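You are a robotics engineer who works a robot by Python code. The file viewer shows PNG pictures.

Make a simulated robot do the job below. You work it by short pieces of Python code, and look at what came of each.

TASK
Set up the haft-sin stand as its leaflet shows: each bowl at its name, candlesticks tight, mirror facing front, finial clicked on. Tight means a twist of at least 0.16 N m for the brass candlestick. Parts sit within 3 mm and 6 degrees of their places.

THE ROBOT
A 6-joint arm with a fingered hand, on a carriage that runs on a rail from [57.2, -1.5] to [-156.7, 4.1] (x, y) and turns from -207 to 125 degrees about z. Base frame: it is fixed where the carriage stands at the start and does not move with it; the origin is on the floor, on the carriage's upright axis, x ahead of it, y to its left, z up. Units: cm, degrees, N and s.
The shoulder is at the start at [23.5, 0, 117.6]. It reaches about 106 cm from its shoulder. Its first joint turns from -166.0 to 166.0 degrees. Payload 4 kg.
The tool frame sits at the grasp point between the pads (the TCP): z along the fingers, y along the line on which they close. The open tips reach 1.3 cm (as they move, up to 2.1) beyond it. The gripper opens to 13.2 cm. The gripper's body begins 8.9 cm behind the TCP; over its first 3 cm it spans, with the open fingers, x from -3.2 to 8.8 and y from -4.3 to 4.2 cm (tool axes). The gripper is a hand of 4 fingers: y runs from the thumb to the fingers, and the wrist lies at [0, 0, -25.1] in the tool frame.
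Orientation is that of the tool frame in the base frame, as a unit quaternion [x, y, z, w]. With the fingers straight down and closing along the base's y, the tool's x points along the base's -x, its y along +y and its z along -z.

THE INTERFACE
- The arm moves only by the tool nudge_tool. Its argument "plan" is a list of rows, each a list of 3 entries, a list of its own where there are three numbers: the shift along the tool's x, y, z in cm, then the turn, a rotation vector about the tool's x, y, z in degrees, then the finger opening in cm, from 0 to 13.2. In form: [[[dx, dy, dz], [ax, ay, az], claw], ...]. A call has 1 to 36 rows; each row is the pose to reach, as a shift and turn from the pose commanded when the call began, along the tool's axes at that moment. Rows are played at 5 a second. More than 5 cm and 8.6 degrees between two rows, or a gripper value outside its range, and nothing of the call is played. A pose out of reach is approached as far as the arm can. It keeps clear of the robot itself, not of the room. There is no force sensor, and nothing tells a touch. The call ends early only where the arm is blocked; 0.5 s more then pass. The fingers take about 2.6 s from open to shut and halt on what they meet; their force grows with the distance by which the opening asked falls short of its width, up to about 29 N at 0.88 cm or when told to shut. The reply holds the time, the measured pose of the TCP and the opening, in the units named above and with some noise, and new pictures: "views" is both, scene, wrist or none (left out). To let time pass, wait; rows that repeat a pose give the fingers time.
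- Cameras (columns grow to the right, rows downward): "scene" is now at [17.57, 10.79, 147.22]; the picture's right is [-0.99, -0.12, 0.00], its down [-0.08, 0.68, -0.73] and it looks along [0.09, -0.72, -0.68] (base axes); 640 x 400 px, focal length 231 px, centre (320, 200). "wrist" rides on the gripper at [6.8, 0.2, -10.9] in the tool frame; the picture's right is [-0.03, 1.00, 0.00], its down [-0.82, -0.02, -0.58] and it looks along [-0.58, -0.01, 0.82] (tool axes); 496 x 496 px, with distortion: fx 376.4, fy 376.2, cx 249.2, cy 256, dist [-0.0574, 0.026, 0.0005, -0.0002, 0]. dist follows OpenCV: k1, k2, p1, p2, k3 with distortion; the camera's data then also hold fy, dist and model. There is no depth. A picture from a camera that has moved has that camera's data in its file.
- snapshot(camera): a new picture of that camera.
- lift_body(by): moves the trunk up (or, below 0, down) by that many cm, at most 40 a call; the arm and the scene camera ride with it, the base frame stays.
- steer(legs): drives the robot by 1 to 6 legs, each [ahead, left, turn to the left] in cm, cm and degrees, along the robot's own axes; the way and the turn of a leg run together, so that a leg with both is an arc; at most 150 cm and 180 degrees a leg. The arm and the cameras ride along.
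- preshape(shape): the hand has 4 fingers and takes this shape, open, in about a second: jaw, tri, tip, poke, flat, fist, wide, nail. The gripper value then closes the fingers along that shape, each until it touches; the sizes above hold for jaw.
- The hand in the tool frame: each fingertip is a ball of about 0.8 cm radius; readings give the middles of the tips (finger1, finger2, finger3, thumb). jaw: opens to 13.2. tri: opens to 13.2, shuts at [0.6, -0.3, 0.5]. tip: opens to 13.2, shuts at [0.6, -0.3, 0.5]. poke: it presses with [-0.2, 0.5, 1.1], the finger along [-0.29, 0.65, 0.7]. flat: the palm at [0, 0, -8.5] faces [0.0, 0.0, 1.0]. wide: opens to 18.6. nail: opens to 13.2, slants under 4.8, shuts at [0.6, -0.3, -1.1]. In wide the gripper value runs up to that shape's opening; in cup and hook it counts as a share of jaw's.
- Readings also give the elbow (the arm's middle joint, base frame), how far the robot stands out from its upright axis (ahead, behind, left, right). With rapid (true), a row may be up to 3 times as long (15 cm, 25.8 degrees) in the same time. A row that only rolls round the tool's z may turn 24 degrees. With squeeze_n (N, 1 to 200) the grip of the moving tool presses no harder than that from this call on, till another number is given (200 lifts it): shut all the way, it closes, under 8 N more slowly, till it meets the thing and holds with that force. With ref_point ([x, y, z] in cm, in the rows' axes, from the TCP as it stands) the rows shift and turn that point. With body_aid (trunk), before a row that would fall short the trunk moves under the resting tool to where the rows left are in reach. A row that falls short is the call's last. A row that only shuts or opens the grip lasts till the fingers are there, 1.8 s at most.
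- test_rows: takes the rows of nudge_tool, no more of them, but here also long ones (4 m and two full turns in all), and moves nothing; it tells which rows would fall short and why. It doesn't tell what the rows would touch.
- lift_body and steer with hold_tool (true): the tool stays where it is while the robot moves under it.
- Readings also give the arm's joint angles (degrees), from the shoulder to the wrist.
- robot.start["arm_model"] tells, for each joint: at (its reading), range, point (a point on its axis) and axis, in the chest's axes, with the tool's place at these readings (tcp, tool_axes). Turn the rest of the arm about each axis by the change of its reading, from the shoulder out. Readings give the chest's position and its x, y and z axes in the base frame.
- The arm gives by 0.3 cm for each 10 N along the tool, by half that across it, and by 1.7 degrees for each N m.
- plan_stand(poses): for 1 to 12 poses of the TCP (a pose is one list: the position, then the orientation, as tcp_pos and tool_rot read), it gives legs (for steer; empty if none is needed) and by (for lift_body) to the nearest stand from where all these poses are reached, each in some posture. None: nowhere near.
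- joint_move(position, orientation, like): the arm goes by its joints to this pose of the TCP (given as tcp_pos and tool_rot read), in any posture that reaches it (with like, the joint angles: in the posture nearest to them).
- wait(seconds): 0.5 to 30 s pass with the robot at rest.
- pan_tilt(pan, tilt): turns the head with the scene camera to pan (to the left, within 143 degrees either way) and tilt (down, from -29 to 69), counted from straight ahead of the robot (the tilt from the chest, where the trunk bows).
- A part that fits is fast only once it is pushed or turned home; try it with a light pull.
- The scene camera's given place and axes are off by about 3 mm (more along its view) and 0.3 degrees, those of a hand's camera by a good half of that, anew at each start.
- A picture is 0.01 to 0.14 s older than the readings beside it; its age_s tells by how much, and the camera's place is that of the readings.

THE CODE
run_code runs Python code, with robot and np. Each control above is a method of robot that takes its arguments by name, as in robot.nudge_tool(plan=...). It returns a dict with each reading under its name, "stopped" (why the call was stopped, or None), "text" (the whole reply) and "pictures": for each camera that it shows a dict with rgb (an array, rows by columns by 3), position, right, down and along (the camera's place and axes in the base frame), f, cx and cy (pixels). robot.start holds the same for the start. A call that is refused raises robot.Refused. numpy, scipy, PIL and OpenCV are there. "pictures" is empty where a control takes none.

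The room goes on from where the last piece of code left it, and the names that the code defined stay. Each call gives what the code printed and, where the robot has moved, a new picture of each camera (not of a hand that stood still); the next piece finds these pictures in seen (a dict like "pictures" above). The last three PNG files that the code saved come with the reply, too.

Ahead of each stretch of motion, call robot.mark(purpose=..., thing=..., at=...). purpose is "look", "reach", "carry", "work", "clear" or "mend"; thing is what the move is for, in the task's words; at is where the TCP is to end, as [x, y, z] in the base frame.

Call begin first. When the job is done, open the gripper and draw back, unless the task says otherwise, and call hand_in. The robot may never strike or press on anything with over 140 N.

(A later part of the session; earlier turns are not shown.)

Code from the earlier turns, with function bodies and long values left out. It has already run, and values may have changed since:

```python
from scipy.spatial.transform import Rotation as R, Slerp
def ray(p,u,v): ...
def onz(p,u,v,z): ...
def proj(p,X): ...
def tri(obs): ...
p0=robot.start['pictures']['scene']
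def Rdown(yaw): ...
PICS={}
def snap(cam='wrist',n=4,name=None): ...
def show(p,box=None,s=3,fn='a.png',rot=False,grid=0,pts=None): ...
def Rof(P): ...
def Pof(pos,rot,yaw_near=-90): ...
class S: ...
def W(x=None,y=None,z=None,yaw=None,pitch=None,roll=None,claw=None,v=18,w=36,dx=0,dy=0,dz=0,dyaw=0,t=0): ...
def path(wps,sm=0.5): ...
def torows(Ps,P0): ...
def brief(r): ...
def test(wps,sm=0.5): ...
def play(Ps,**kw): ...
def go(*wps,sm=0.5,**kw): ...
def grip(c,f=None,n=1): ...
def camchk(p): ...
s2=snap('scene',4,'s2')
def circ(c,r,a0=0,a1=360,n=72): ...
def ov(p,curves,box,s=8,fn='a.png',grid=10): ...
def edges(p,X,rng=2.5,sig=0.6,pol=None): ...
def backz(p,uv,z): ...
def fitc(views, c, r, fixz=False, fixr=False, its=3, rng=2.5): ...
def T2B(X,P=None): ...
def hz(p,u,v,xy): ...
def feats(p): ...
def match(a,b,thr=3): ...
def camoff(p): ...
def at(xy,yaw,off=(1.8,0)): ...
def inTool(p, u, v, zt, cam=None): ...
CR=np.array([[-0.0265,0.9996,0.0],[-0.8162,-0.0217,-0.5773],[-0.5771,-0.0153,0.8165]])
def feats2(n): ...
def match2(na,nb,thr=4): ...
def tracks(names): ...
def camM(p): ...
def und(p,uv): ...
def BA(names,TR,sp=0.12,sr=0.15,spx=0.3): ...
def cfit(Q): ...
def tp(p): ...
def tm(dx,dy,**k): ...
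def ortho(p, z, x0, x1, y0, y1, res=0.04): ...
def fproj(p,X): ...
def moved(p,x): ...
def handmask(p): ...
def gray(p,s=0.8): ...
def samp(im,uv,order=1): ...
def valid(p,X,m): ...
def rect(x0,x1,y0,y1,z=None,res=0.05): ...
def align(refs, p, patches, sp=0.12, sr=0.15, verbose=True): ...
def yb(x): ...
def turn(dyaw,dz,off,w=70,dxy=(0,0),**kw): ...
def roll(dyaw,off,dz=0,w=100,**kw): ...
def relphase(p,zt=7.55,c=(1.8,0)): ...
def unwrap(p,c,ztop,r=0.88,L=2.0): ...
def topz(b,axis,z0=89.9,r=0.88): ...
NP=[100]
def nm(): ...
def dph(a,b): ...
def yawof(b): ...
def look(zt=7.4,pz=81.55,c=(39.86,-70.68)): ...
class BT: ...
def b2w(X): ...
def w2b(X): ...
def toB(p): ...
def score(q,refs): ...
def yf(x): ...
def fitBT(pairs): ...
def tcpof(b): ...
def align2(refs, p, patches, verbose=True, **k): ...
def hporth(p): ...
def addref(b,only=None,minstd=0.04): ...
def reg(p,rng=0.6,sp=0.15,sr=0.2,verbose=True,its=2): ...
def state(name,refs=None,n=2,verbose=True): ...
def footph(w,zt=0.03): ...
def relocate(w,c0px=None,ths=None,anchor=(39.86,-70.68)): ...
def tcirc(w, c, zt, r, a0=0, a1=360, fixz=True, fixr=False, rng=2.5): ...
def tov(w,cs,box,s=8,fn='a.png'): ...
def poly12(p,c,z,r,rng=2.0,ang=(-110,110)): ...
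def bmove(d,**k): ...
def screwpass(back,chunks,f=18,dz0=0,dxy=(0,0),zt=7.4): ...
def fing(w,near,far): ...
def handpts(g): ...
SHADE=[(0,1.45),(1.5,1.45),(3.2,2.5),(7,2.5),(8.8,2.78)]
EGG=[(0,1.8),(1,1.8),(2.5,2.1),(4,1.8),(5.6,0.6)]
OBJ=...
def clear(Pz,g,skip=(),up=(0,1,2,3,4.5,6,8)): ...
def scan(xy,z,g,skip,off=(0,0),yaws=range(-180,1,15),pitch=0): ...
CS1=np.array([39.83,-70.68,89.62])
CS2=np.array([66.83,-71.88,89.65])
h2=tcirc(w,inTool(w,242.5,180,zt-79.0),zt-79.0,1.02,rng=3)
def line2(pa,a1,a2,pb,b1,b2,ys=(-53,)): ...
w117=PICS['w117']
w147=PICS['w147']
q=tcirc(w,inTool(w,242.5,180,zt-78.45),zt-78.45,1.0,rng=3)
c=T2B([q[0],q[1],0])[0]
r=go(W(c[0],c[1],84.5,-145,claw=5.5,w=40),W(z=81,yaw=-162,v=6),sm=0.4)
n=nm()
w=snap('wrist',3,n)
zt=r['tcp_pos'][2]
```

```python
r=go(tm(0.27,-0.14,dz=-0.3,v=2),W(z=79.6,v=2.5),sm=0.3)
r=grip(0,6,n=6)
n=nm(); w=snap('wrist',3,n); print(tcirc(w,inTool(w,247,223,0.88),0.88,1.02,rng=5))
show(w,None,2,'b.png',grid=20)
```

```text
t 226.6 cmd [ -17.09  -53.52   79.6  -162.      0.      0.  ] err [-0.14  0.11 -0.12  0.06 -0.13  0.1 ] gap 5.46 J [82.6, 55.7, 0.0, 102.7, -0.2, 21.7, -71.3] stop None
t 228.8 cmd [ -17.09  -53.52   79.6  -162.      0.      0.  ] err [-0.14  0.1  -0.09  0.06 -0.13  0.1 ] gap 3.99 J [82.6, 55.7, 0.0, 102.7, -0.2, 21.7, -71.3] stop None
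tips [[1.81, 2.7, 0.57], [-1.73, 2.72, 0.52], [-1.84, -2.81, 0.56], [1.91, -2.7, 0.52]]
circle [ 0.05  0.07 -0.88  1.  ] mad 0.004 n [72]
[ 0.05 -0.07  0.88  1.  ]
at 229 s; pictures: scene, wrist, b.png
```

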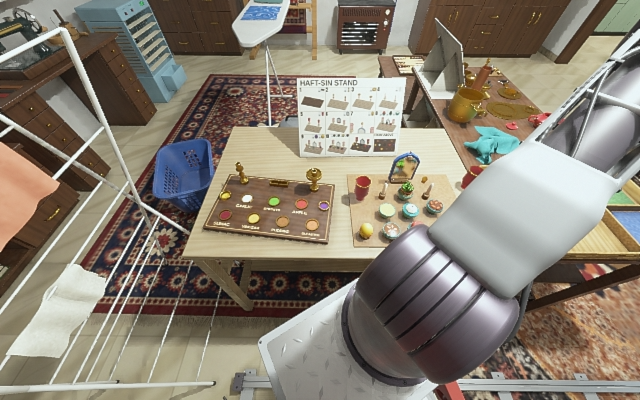

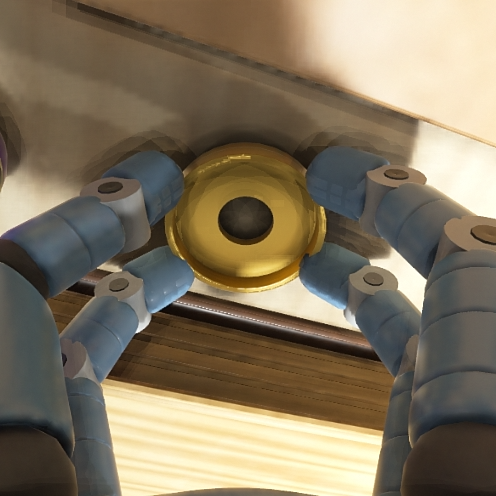

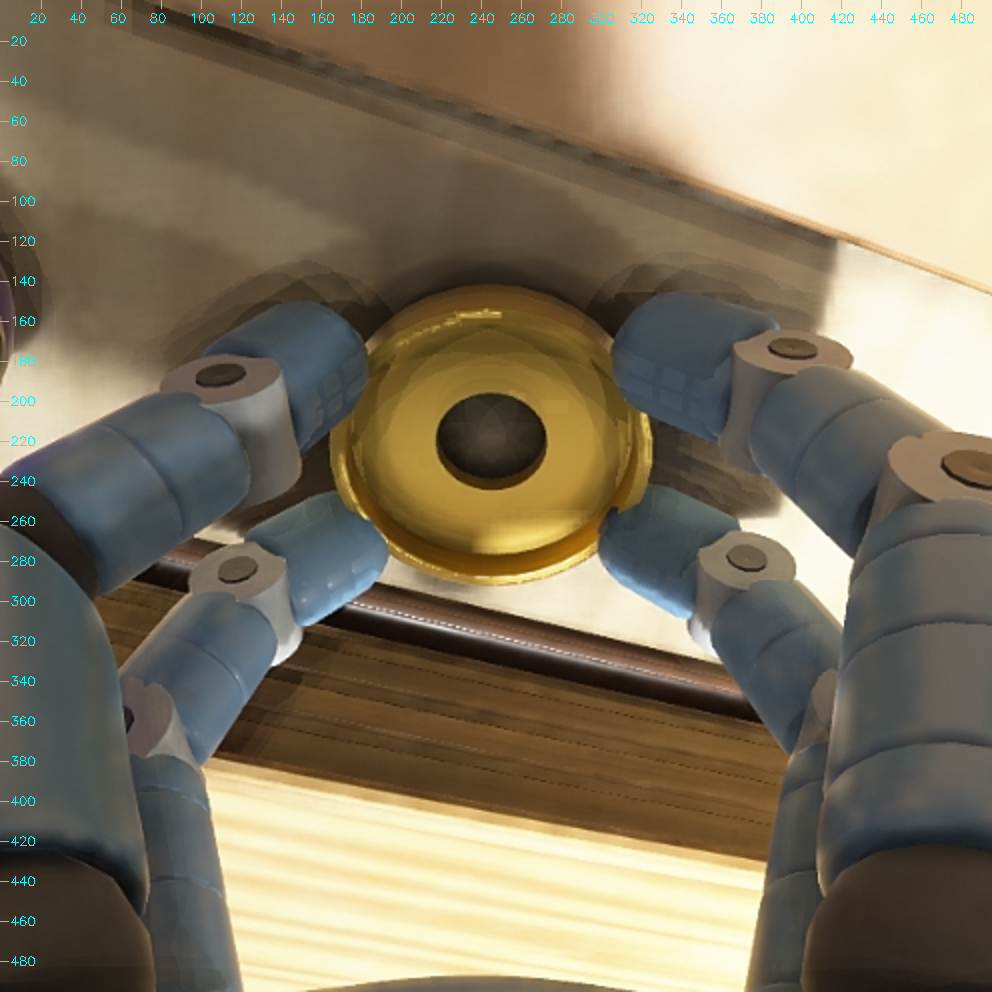

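```python
def intool(b,X):
    return (camM(b)*R.from_matrix(CR.T).inv()).inv().apply(np.array(X,float)-tcpof(b))
cw=b2w(CS2); x,y=at(cw[:2],-195,(0.05,-0.07))
robot.mark(purpose='carry',thing='second brass drip dish onto its candlestick',at=[x,y,88.4])
r=go(W(z=83,v=6),W(-14,-53.5,91,v=12),W(-2,-56,95,-166,v=16),W(50,-68,95,-188,v=20),W(x,y,93,-195,v=14),W(z=91.7,v=4),sm=0.6); print(r['fingertips'])
n=nm(); w,b,t=state(n,n=3); show(w,(140,70,360,320),5,'a.png',grid=10)
def dishoff(w,b,CS):
    t=tcpof(b); zf=t[2]-81.5; zs=t[2]-CS[2]; a=intool(b,CS)
    f=poly12(tp(w),a[:2]*[1,-1],-zf,1.56,ang=(-80,80)); print('foot',f[0],-f[1],f[3:]); print('reg',a)
    print('top',tcirc(w,a,zs,0.92,110,250,rng=2)); print('hole',tcirc(w,inTool(w,246,221,0.88),0.88,1.02,rng=3))
dishoff(w,b,CS2)
```

```text
t 236.3 cmd [  67.07  -73.28   91.7  -195.      0.      0.  ] err [-0.1  -0.08 -0.09  0.05 -0.2   0.26] gap 3.83 J [-8.3, 52.7, 0.0, 81.1, 0.4, 46.1, 52.1] stop None
[[1.81, 2.7, 0.57], [-1.73, 2.72, 0.52], [-1.84, -2.81, 0.56], [1.87, -2.6, 0.5]]
reg [-0.12  0.02 -0.04 -0.26  0.13  0.07] n 26 inl 26 sd [0.06 0.05 0.08 0.12 0.12 0.02]
w158 tcp(board) [ 66.71 -71.86  91.79] world minus cmd [-0.05  0.09  0.09]
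foot 0.098626551384428 -0.013644000188404679 [1.56 0.01]
reg [0.11 0.   2.14]
circle [ 0.05  0.05 -2.14  0.87] mad 0.005 n [72]
top [ 0.05 -0.05  2.14  0.87]
circle [ 0.03  0.02 -0.88  1.01] mad 0.007 n [71]
hole [ 0.03 -0.02  0.88  1.01]
at 236 s; pictures: scene, wrist, a.png
```

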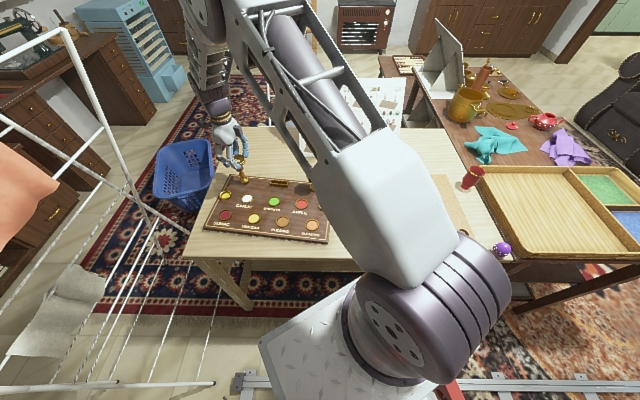

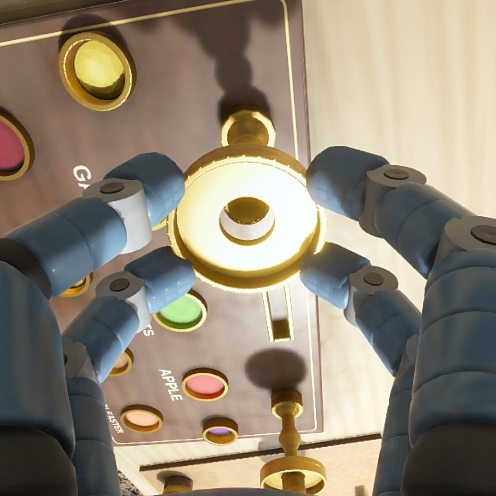

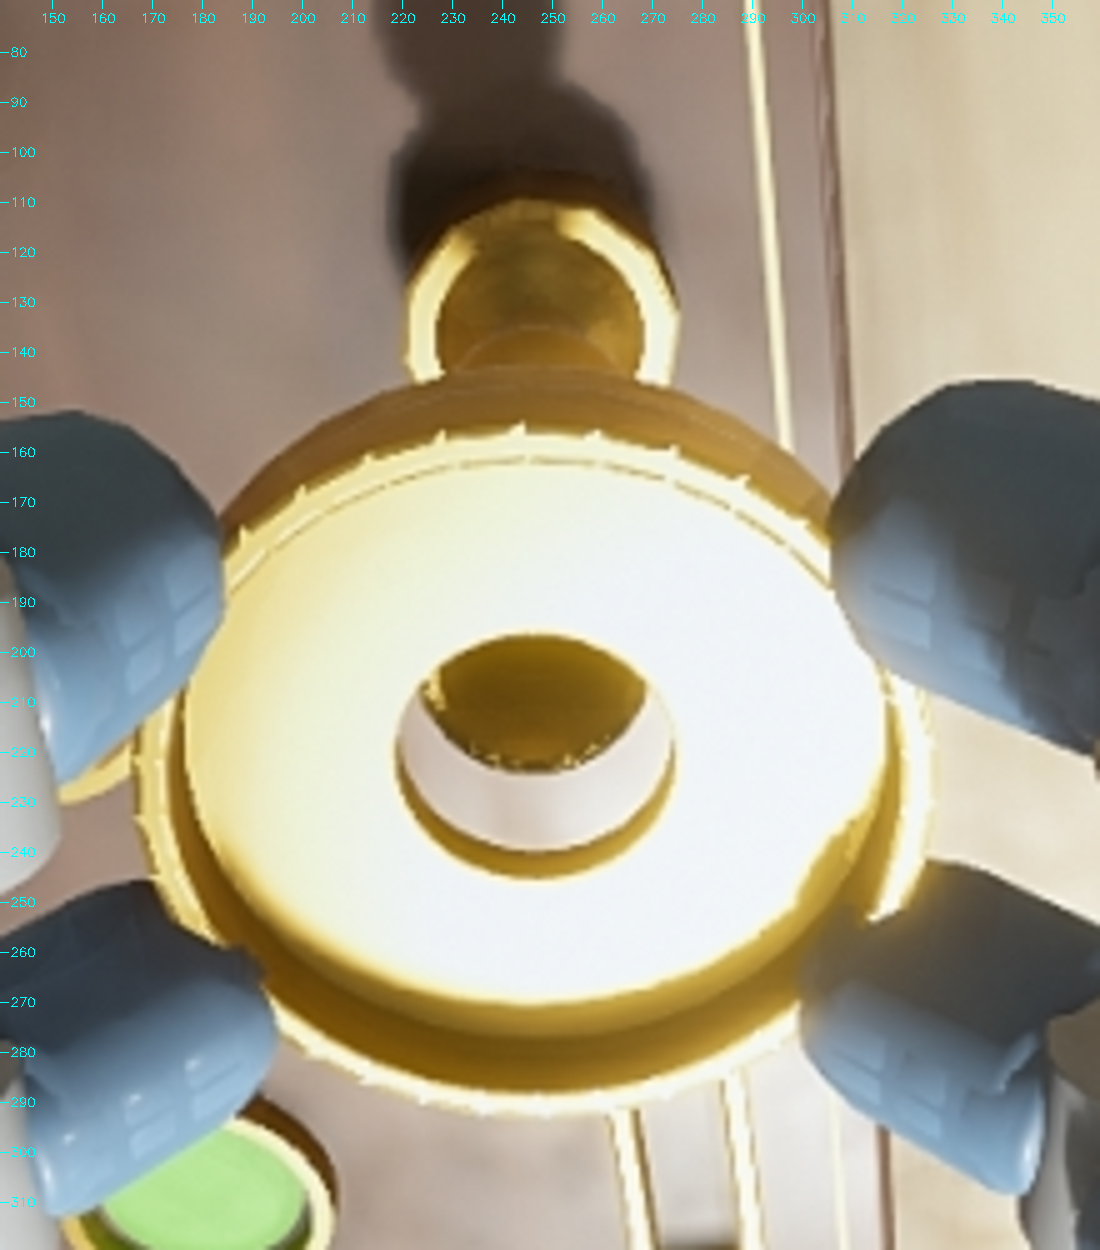

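```python
r=go(tm(0.06,0.0,dz=-0.35,v=1.5),W(z=90.3,v=1.5),sm=0.3)
n=nm(); w,b,t=state(n,n=2); print(intool(b,CS2)); show(w,(140,70,360,320),4,'a.png',grid=10)
e=r['tcp_pos'][2]-S.P[2]
if e<0.08:
    a=intool(b,CS2)
    r=go(tm(np.clip(a[0]-0.03,-.1,.1),np.clip(a[1]+0.02,-.1,.1),dz=-0.4,v=2.5),W(z=88.3,v=2.5),sm=0.4)
    n=nm(); w,b,t=state(n,n=2); print(intool(b,CS2)); show(w,(140,70,360,320),4,'b.png',grid=10)
```

```text
t 237.9 cmd [  67.13  -73.3    90.3  -195.      0.      0.  ] err [-0.04 -0.    0.01  0.05 -0.33  0.16] gap 3.84 J [-8.3, 53.9, 0.0, 81.3, 0.4, 44.6, 52.1] stop None
reg [-0.08 -0.05 -0.08 -0.14  0.13 -0.04] n 29 inl 29 sd [0.05 0.05 0.07 0.11 0.1  0.02]
w159 tcp(board) [ 66.74 -71.83  90.28] world minus cmd [-0.07  0.13 -0.02]
[0.09 0.04 0.63]
t 239.6 cmd [  67.17  -73.37   88.3  -195.      0.      0.  ] err [ 0.   -0.02  0.27  0.05 -0.2   0.26] gap 3.86 J [-8.3, 55.8, 0.0, 80.6, 0.5, 43.6, 52.0] stop None
reg [ 0.01 -0.02  0.02 -0.23  0.1  -0.07] n 28 inl 28 sd [0.04 0.04 0.07 0.11 0.1  0.02]
w160 tcp(board) [ 66.77 -71.87  88.64] world minus cmd [-0.09  0.16  0.34]
[ 0.06  0.   -1.01]
at 240 s; pictures: scene, wrist, a.png, b.png
```

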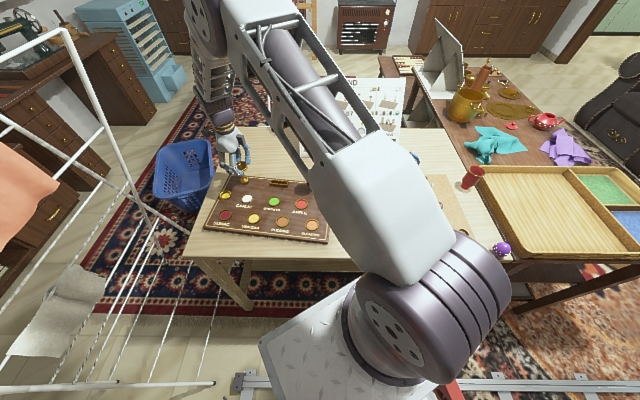

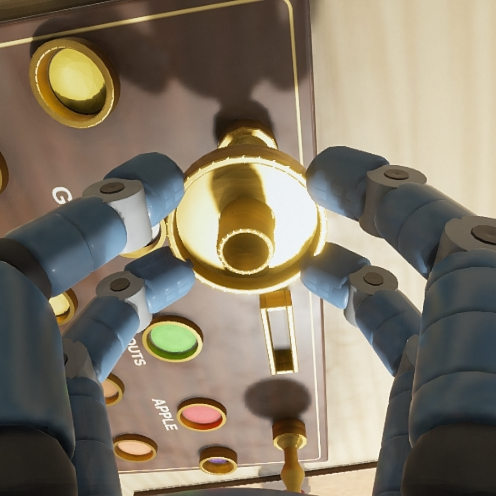

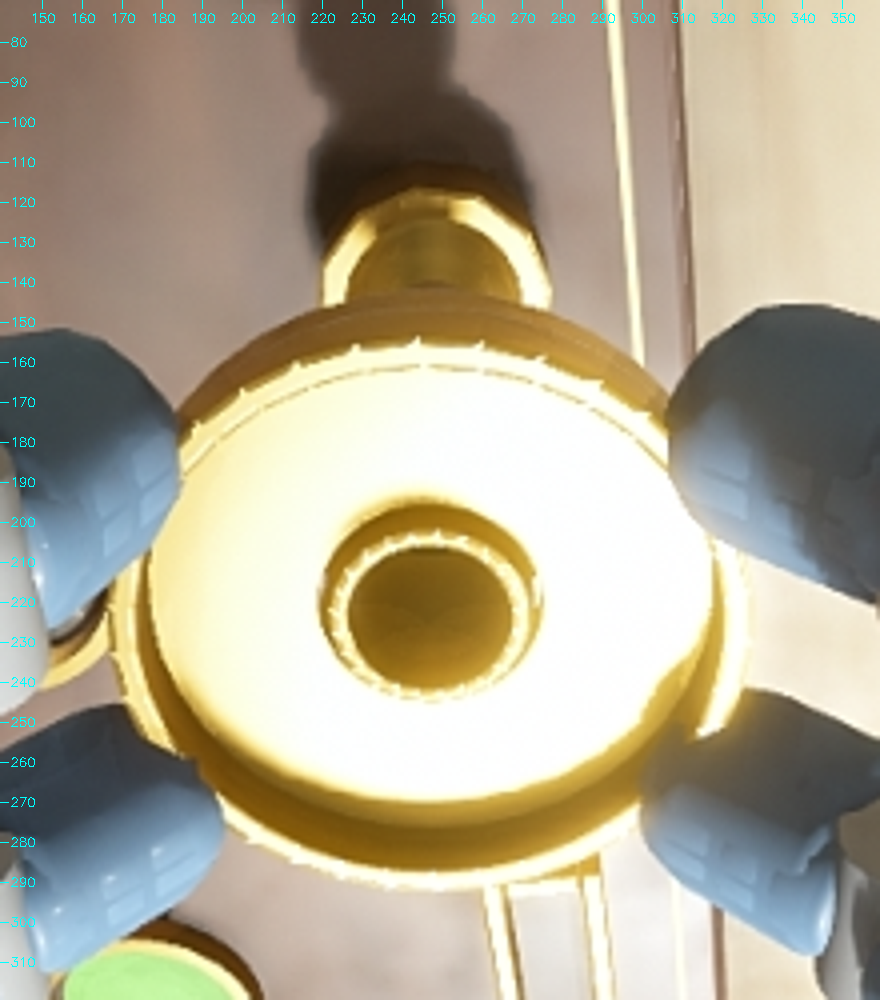

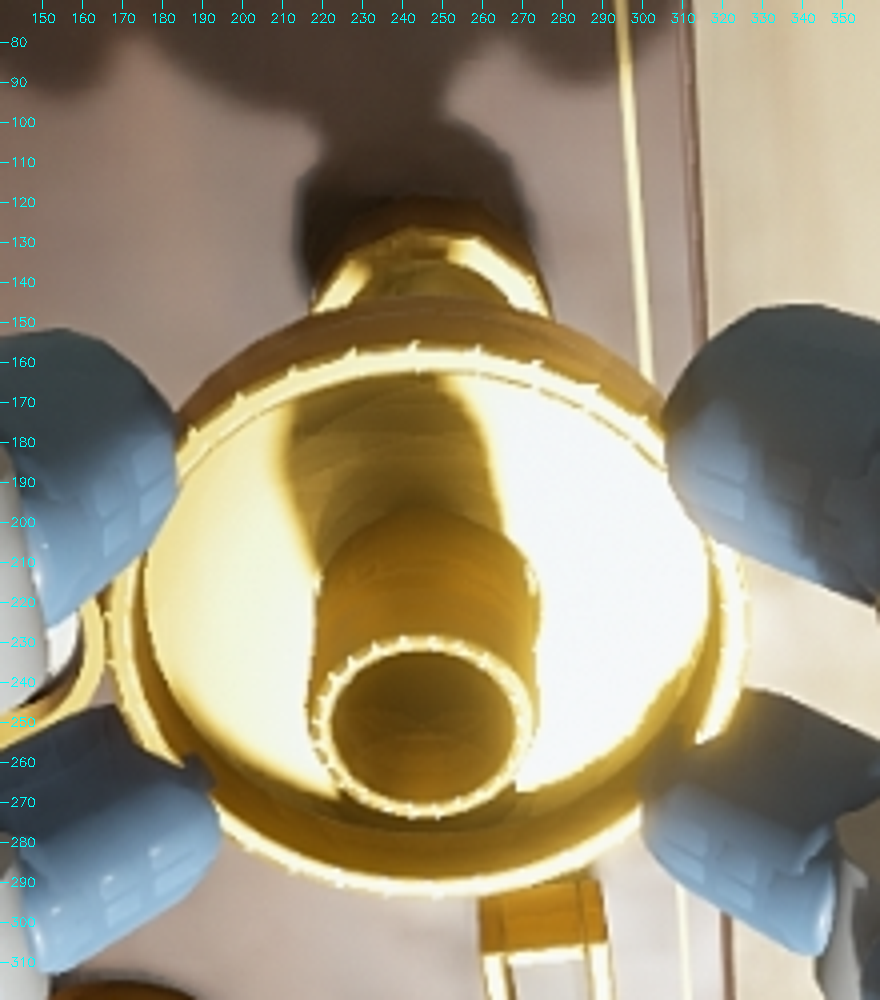

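```python
robot.mark(purpose='clear',thing='second brass drip dish',at=[67.2,-73.4,93])
r=go(W(dz=0.3,claw=5.7,t=0.6),W(t=0.3),W(z=93,v=8),sm=0.3)
n=nm(); wa,b,t=state(n,n=2); show(wa,(140,70,360,320),4,'b.png',grid=10)
for k in ('dish1','dish2'): OBJ.pop(k)
OBJ['shade2']=((-18.1,-71.3,78.25),SHADE); OBJ['eggP']=((-17.2,-43.8,78.25),EGG)
scan((15.9,-66),85.5,3.2,['cand1'],off=(1.8,0),yaws=range(-330,1,15))
scan((-0.2,-66),85.5,3.2,['cand2'],off=(1.8,0),yaws=range(-330,1,15))
print('cand1 tip',tri([(s2,386,181.5),(p0,345,179.5)]),tri([(PICS['w20'],302,470),(s2,386,181.5),(p0,345,179.5)]))
```

```text
t 243.2 cmd [  67.17  -73.37   93.   -195.      0.      0.  ] err [-0.07  0.04 -0.09  0.05 -0.21  0.14] gap 5.69 J [-8.3, 51.7, 0.0, 81.2, 0.4, 47.0, 52.1] stop None
reg [-0.11 -0.06 -0.05  0.02  0.04 -0.  ] n 31 inl 31 sd [0.05 0.04 0.07 0.09 0.1  0.02]
w161 tcp(board) [ 66.78 -71.88  92.92] world minus cmd [-0.09  0.15 -0.08]
-330 (-0.34, 'shade1'); -315 (-0.84, 'shade1'); -300 (-0.67, 'shade1'); -285 (0.25, 'shade1'); -270 (0.25, 'shade1'); -255 (0.5, 'shade1'); -240 (0.07, 'sprouts'); -225 (-0.32, 'sprouts'); -210 (0.18, 'sprouts'); -195 (0.99, 'sprouts'); -180 (1.21, 'mirror6'); -165 (0.99, 'sprouts'); -150 (0.18, 'sprouts'); -135 (-0.32, 'sprouts'); -120 (0.07, 'sprouts'); -105 (0.52, 'shade1'); -90 (0.25, 'shade1'); -75 (0.31, 'shade1'); -60 (-0.65, 'shade1'); -45 (-0.84, 'shade1'); -30 (-0.37, 'shade1'); -15 (0.43, 'shade1'); 0 (1.28, 'shade1'); 
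-330 (0.09, 'sprouts'); -315 (-0.42, 'sprouts'); -300 (-0.01, 'sprouts'); -285 (0.97, 'sprouts'); -270 (0.95, 'sprouts'); -255 (1.19, 'sprouts'); -240 (1.15, 'oleaster'); -225 (1.15, 'oleaster'); -210 (1.16, 'oleaster'); -195 (1.46, 'oleaster'); -180 (1.73, 'oleaster'); -165 (1.7, 'oleaster'); -150 (1.81, 'oleaster'); -135 (2.06, 'oleaster'); -120 (1.32, 'mirror0'); -105 (1.17, 'mirror0'); -90 (0.95, 'sprouts'); -75 (0.97, 'sprouts'); -60 (-0.01, 'sprouts'); -45 (-0.42, 'sprouts'); -30 (0.09, 'sprouts'); -15 (0.89, 'sprouts'); 0 (1.21, 'mirror0'); 
cand1 tip (array([ 16.49, -66.25,  87.41]), [array([-0.2,  0.4]), array([ 0.2, -0.3])]) (array([ 16.62, -65.97,  87.42]), [array([4.3, 4.6]), array([-0.5,  1. ]), array([-0.1,  0.1])])
at 243 s; pictures: scene, wrist, b.png
```

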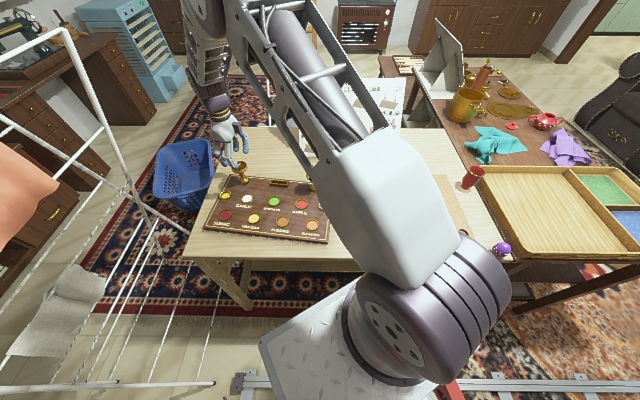

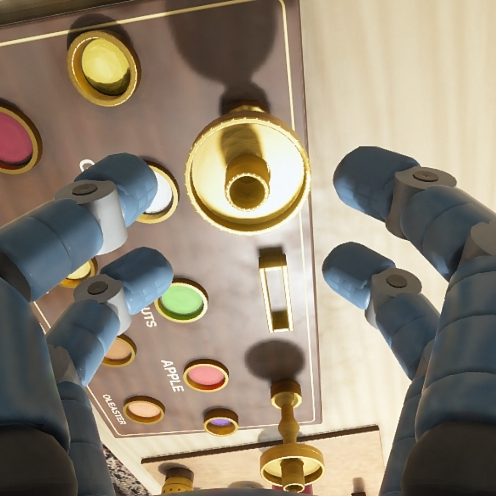

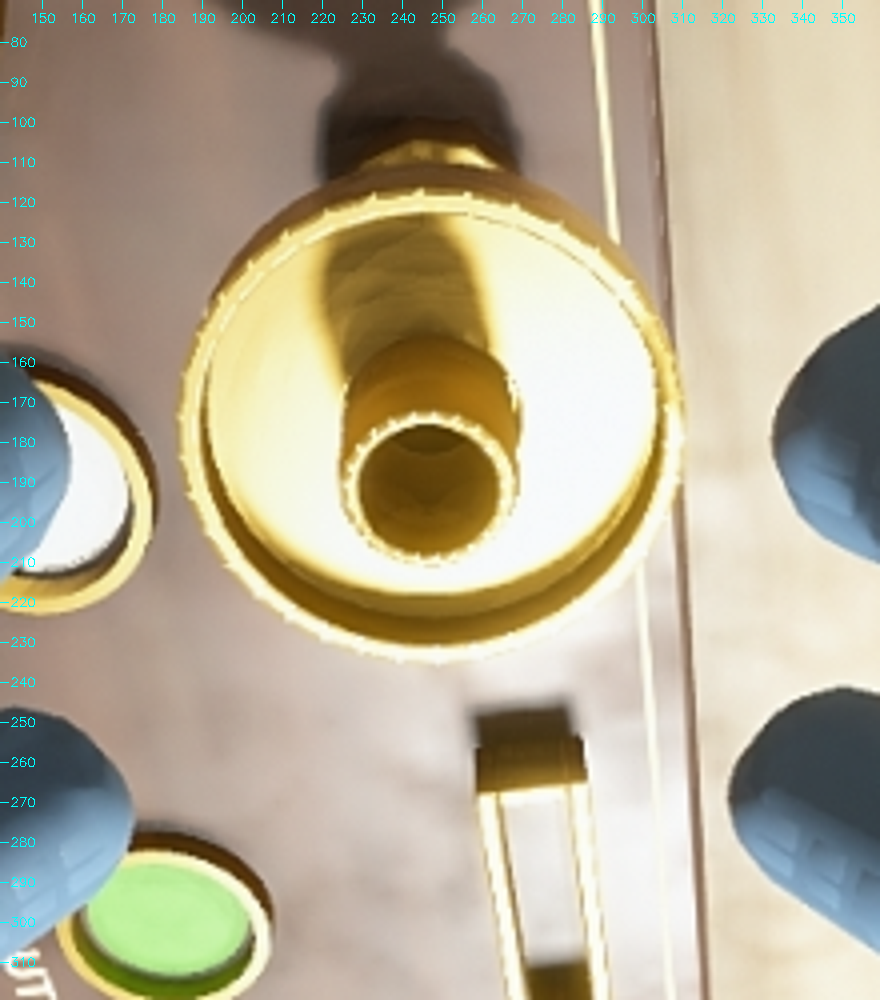

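```python
x,y=at((15.9,-66),-180)
robot.mark(purpose='reach',thing='first candle',at=[x,y,85.5])
r=go(W(55,-70,95,-192,v=18),W(22,-66,95,-182,claw=3.2,v=20),W(x,y,91,-180,v=12),sm=0.6)
n=nm(); w=snap('wrist',3,n); show(w,None,2.5,'a.png',grid=20); print(n); show(w,(200,50,300,190),8,'b.png',grid=10)
```

```text
t 247.2 cmd [  14.1  -66.    91.  -180.     0.     0. ] err [-0.44  0.07 -0.02 -0.23 -0.11  0.  ] gap 3.15 J [45.3, 36.6, 0.0, 120.3, 0.2, 23.1, -16.2] stop None
w162
at 247 s; pictures: scene, wrist, a.png, b.png
```

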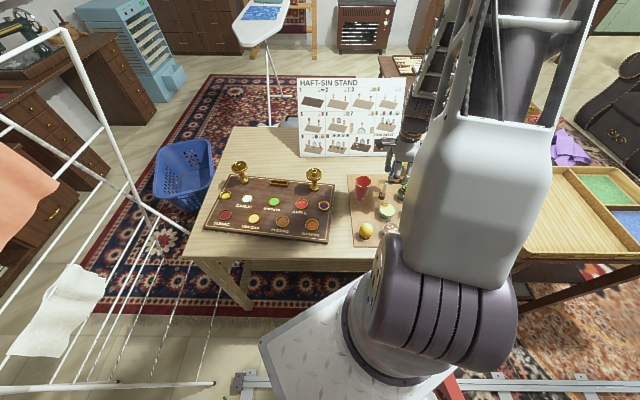

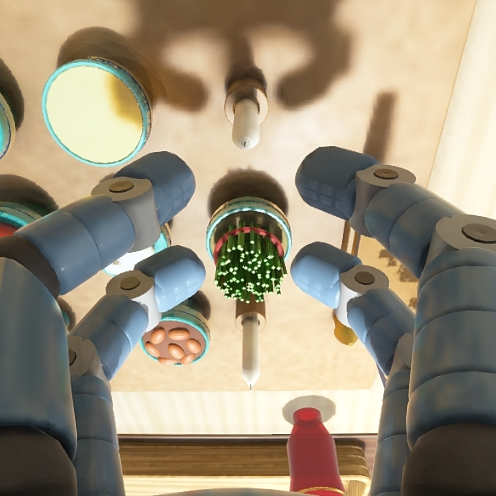

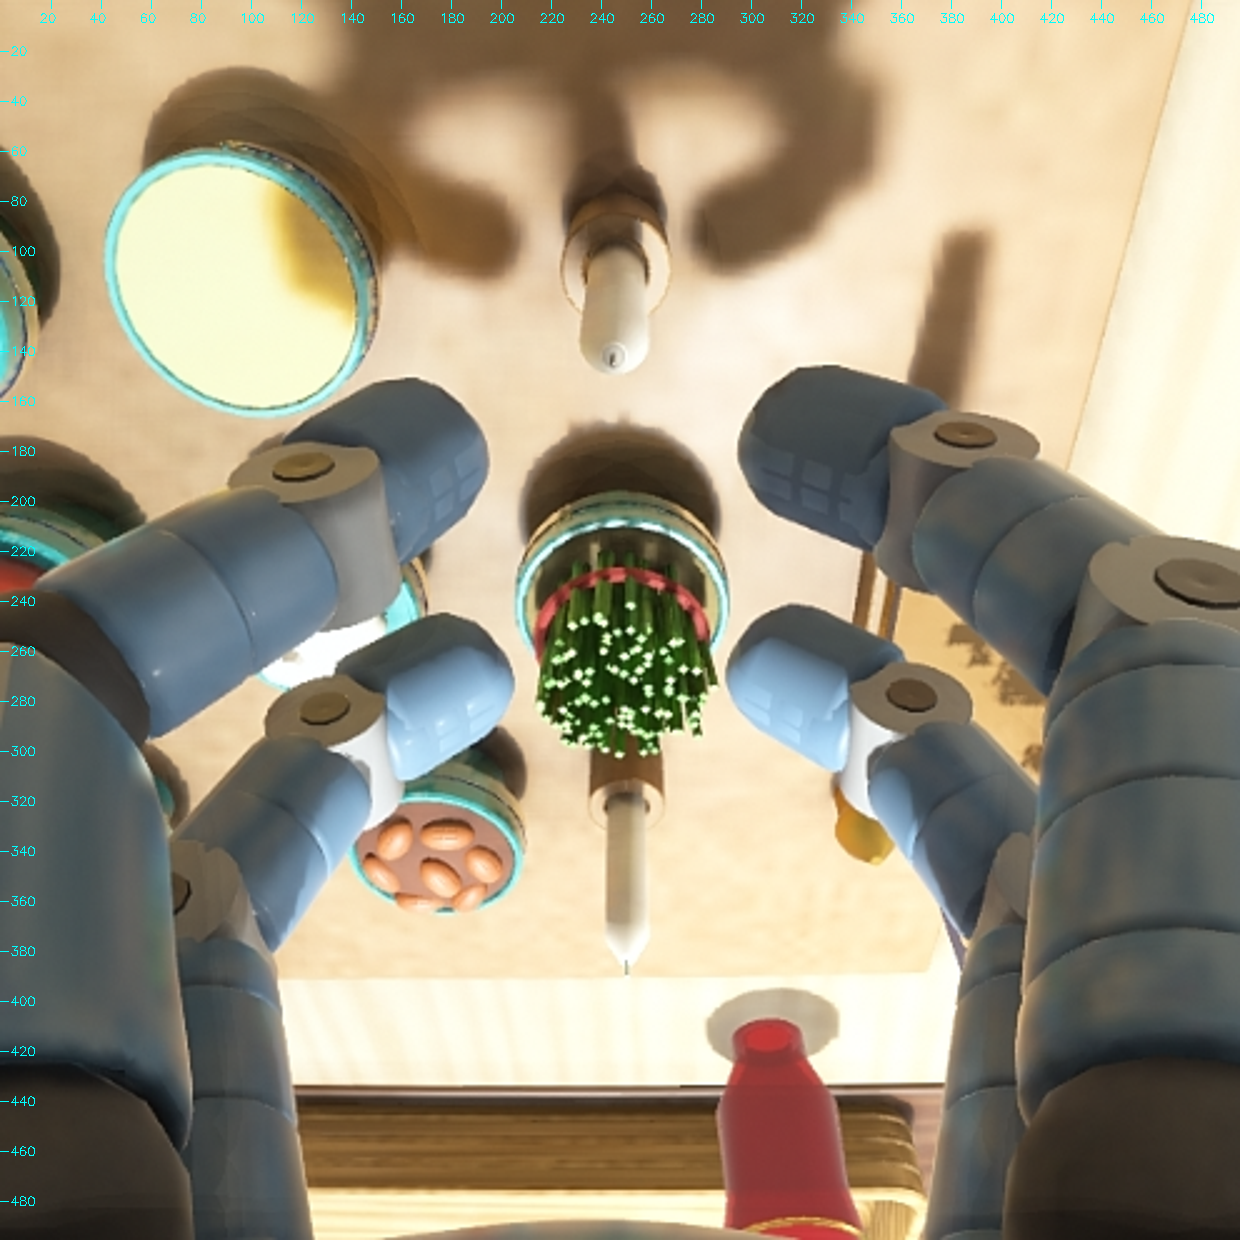

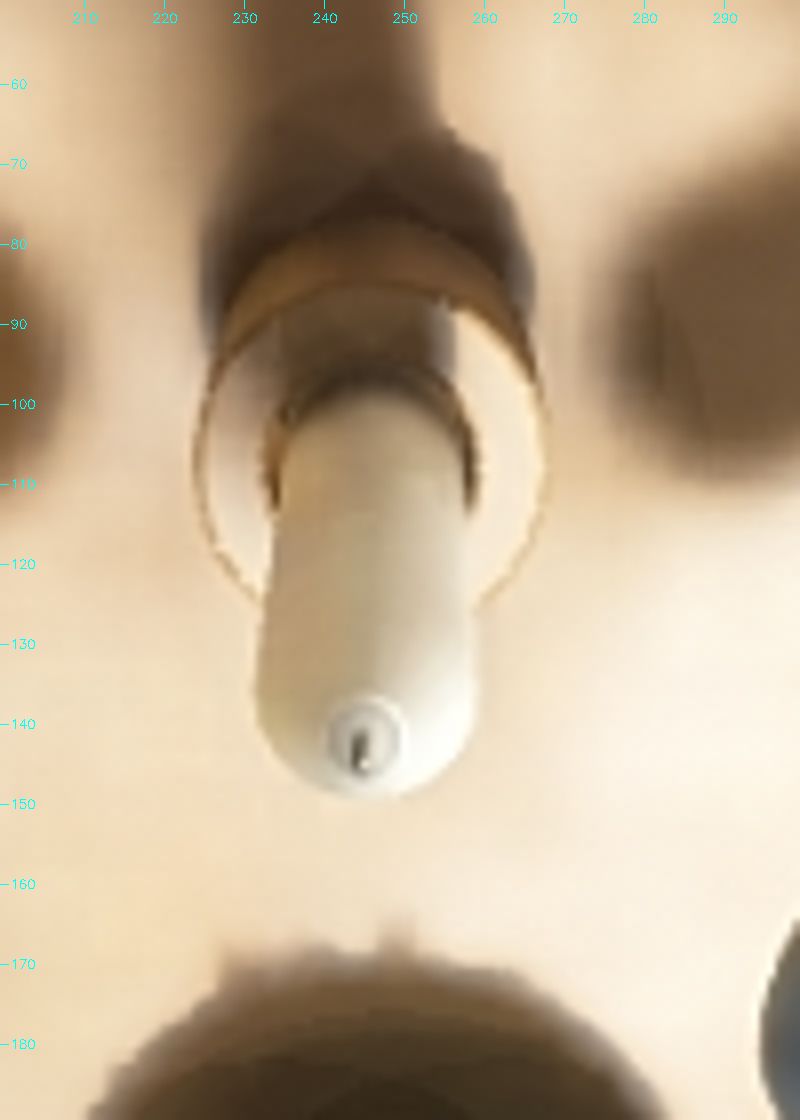

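```python
zt=S.last['tcp_pos'][2]; q=tp(w)
e=inTool(w,246,76.5,zt-78.92); print('holder bottom near edge',e)
for h in (1.8,2.0,2.2,2.5):
    z=zt-78.92-h; c=inTool(w,245.7,107,z); r_=abs(inTool(w,267.7,107,z)[1]-inTool(w,223.6,107,z)[1])/2; print(h,c,r_,'near edge',inTool(w,246,84.7,z)[0],'hole r',abs(inTool(w,259.3,107,z)[1]-inTool(w,232.3,107,z)[1])/2)
for x in (2.05,2.1):
    for nme,uv in (('shoulder',(245,135.3)),('tip',(245,141.3))):
        Y=hz(q,*uv,[x,0.05])*[1,-1,-1]; print(x,nme,Y,zt-Y[2],abs(inTool(w,259,135.3,Y[2])[1]-inTool(w,231,135.3,Y[2])[1]))
show(w,(225,290,280,400),9,'a.png',grid=10)
c2=inTool(w,250,322,zt-81.0); print(c2,[zt+hz(q,u,v,[c2[0],-c2[1]])[2] for u,v in ((250.3,372),(250,384))])
```

```text
holder bottom near edge [ 3.01 -0.03 12.06]
1.8 [ 1.77 -0.07 10.26] 1.1922751485166965 near edge 2.909986417705858 hole r 0.7299023375966881
2.0 [ 1.82 -0.07 10.06] 1.1809900074990276 near edge 2.9470901903731006 hole r 0.7229936547988018
2.2 [ 1.87 -0.07  9.86] 1.169704866481359 near edge 2.984193963040342 hole r 0.7160849720009157
2.5 [ 1.94 -0.06  9.56] 1.152777154954856 near edge 3.0398496220412063 hole r 0.705721947804086
2.05 shoulder [ 2.05 -0.05  4.43] 86.54886325555728 1.1414596590302615
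2.05 tip [ 2.05 -0.04  3.67] 87.30502703926815 1.085050094882086
2.1 shoulder [ 2.1  -0.04  4.27] 86.70829436709616 1.1295661516879345
2.1 tip [ 2.1  -0.04  3.52] 87.45659306776822 1.0737433200913111
[-14.18  -0.25   9.98] [np.float64(85.71040328677105), np.float64(86.66788341869197)]
at 247 s; pictures: a.png
```

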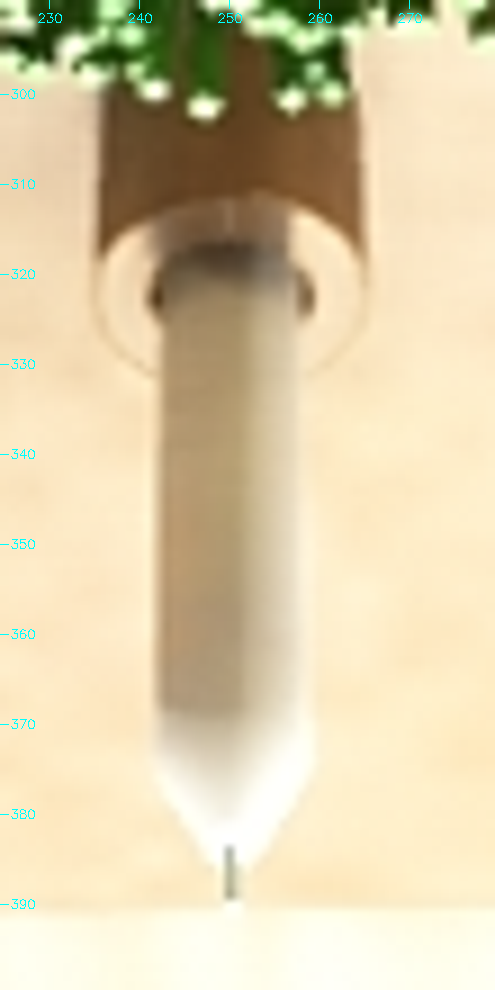

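```python
r=go(W(dx=-0.1,dy=0.03,dz=-1.5,v=7),W(z=85.3,v=6),sm=0.4)
n=nm(); w=snap('wrist',3,n); show(w,(180,80,320,250),7,'b.png',grid=10); print(n)
zt=r['tcp_pos'][2]; print(tcirc(w,(1.8,0),zt-81.22,1.16,-80,80,rng=4))
```

```text
t 249.0 cmd [  14.    -65.97   85.3  -180.      0.      0.  ] err [-0.08  0.06  0.05 -0.23  0.    0.  ] gap 3.15 J [45.2, 43.9, 0.0, 119.7, 0.1, 16.3, -15.9] stop None
w163
circle [ 1.78 -0.11 -4.13  1.2 ] mad 0.004 n [46]
[1.78 0.11 4.13 1.2 ]
at 249 s; pictures: scene, wrist, b.png
```

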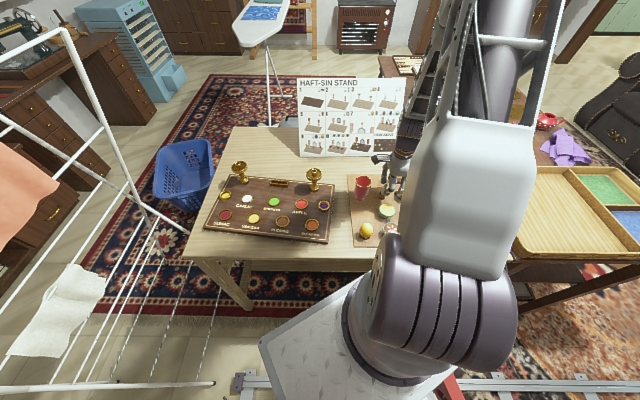

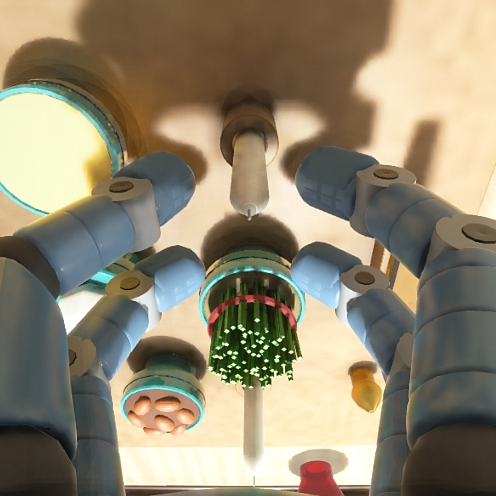

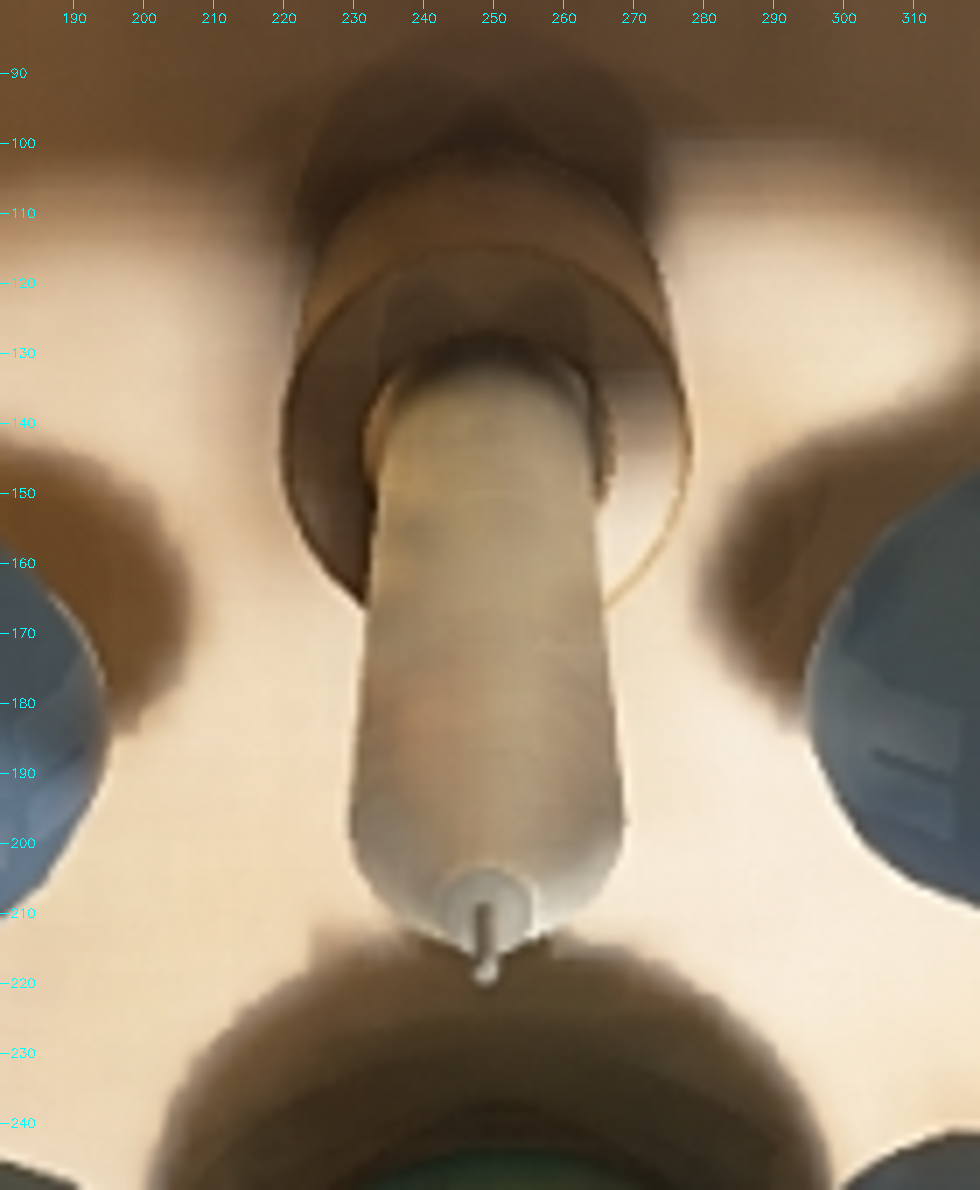

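```python
w=snap('wrist',3,nm()); show(w,None,2,'a.png',grid=50)
s=snap('scene',3,'s_c1'); show(s,None,2,'b.png',grid=50)
print(b2w(CS1),b2w(CS2))
```

```text
[ 40.39 -69.32  89.62] [ 67.13 -73.23  89.65]
at 249 s; pictures: a.png, b.png
```

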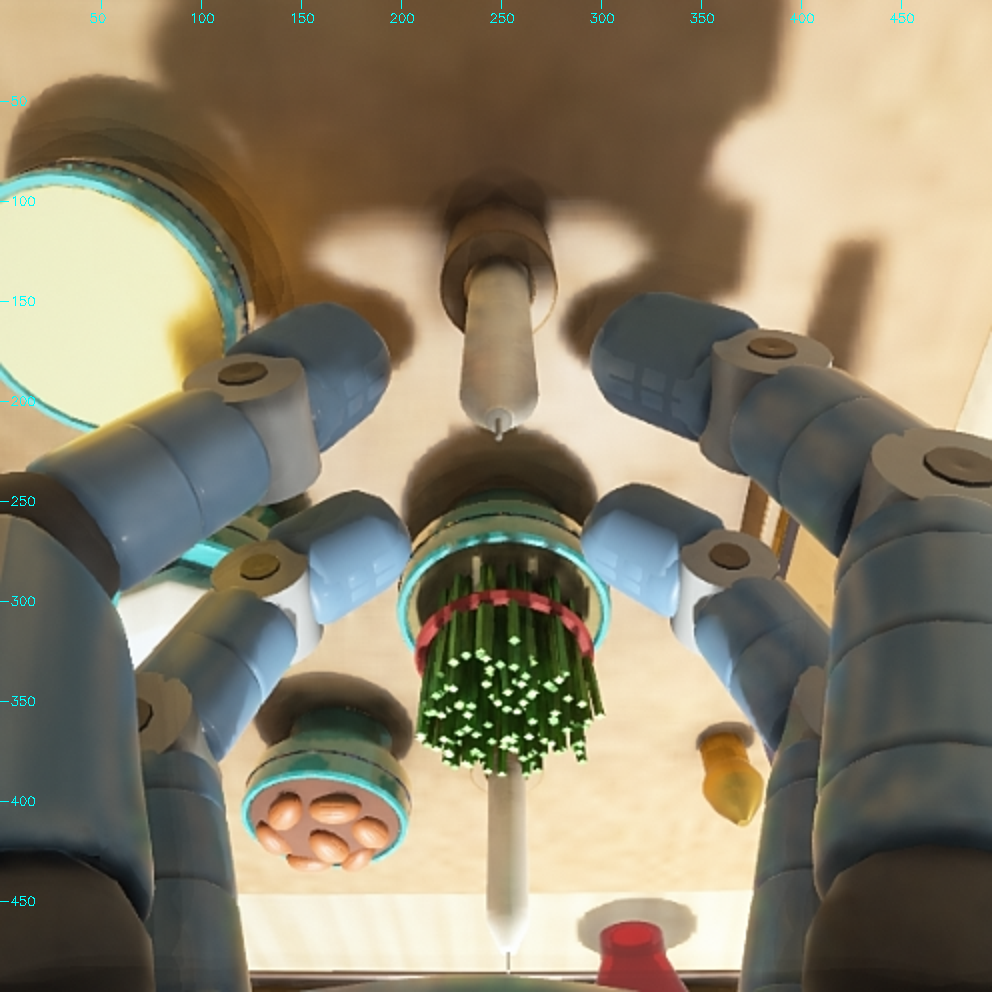

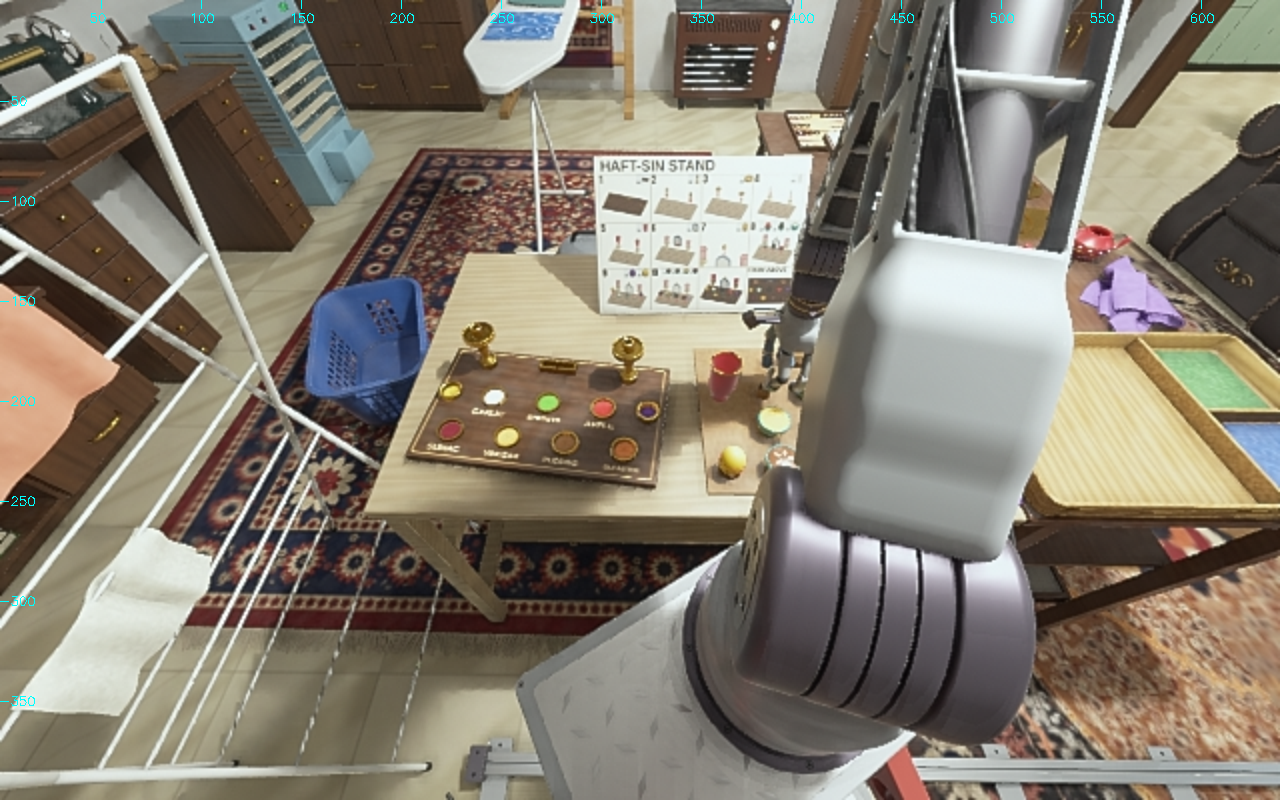

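```python
robot.mark(purpose='reach',thing='candle',at=[14.0,-65.97,85.3])
r=grip(0,5,n=5); w=snap('wrist',2,nm()); show(w,(150,80,350,300),4,'a.png',grid=10); print(NP)
```

```text
t 251.3 cmd [  14.    -65.97   85.3  -180.      0.      0.  ] err [-0.07  0.06  0.05 -0.23  0.    0.  ] gap 0.47 J [45.2, 43.9, 0.0, 119.7, 0.2, 16.3, -15.9] stop None
tips [[1.76, 1.32, 0.47], [-1.76, 0.36, 0.43], [-1.76, -0.76, 0.51], [1.76, -1.11, 0.49]]
[165]
at 251 s; pictures: scene, wrist, a.png
```

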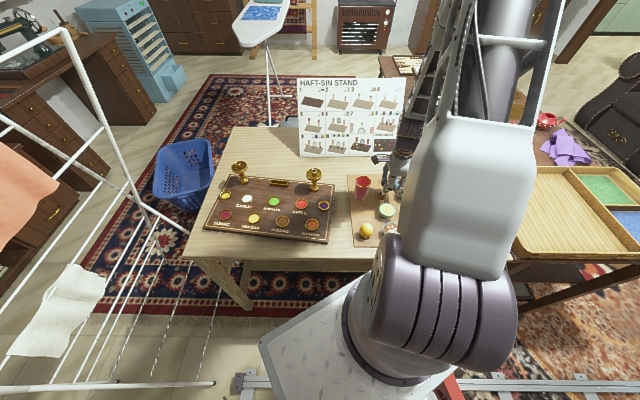

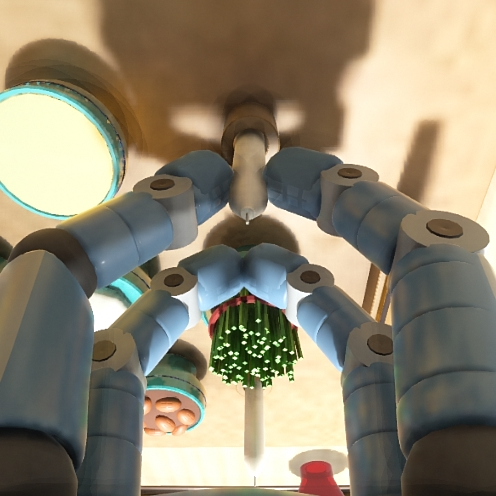

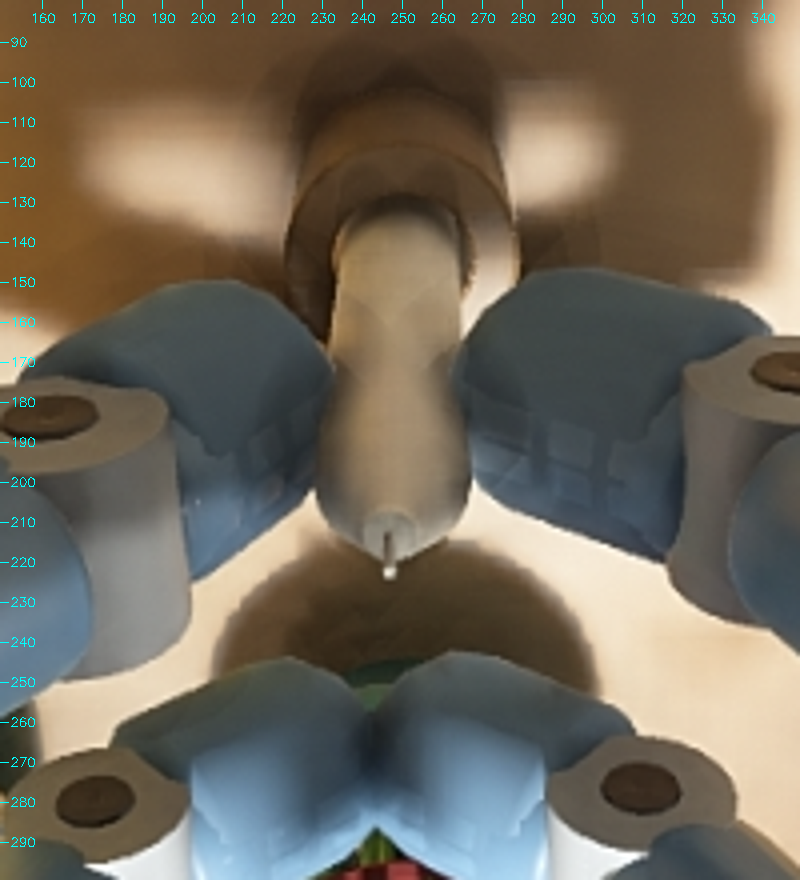

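```python
c=b2w(CS1); x,y=at(c,-180,(1.8,0.1))
robot.mark(purpose='carry',thing='candle',at=[x,y,94.2])
OBJ['cand1h']=(OBJ.pop('cand1')[0],[(0,1.35),(2.3,1.35)])
r=go(W(dz=3.5,v=7),W(z=95.5,v=16),W(x=19,z=97.6),W(x=x-2,y=y,z=97.6,v=18),W(x=x,y=y,z=97.4,v=8))
w,b,tcp=state(nm(),n=3); show(w,None,2,'a.png',grid=50); show(w,(190,70,310,230),6,'b.png',grid=10)
```

```text
t 254.8 cmd [  38.59  -69.22   97.4  -180.      0.      0.  ] err [-0.06 -0.07  0.06 -0.23  0.    0.  ] gap 0.44 J [15.5, 31.5, 0.0, 114.8, 0.0, 33.7, 13.8] stop None
reg [ 0.03 -0.02  0.01 -0.02 -0.02 -0.01] n 6 inl 6 sd [0.09 0.08 0.04 0.16 0.17 0.19]
w166 tcp(board) [ 38.   -70.81  97.45] world minus cmd [-0.04 -0.04  0.05]
at 255 s; pictures: scene, wrist, a.png, b.png
```

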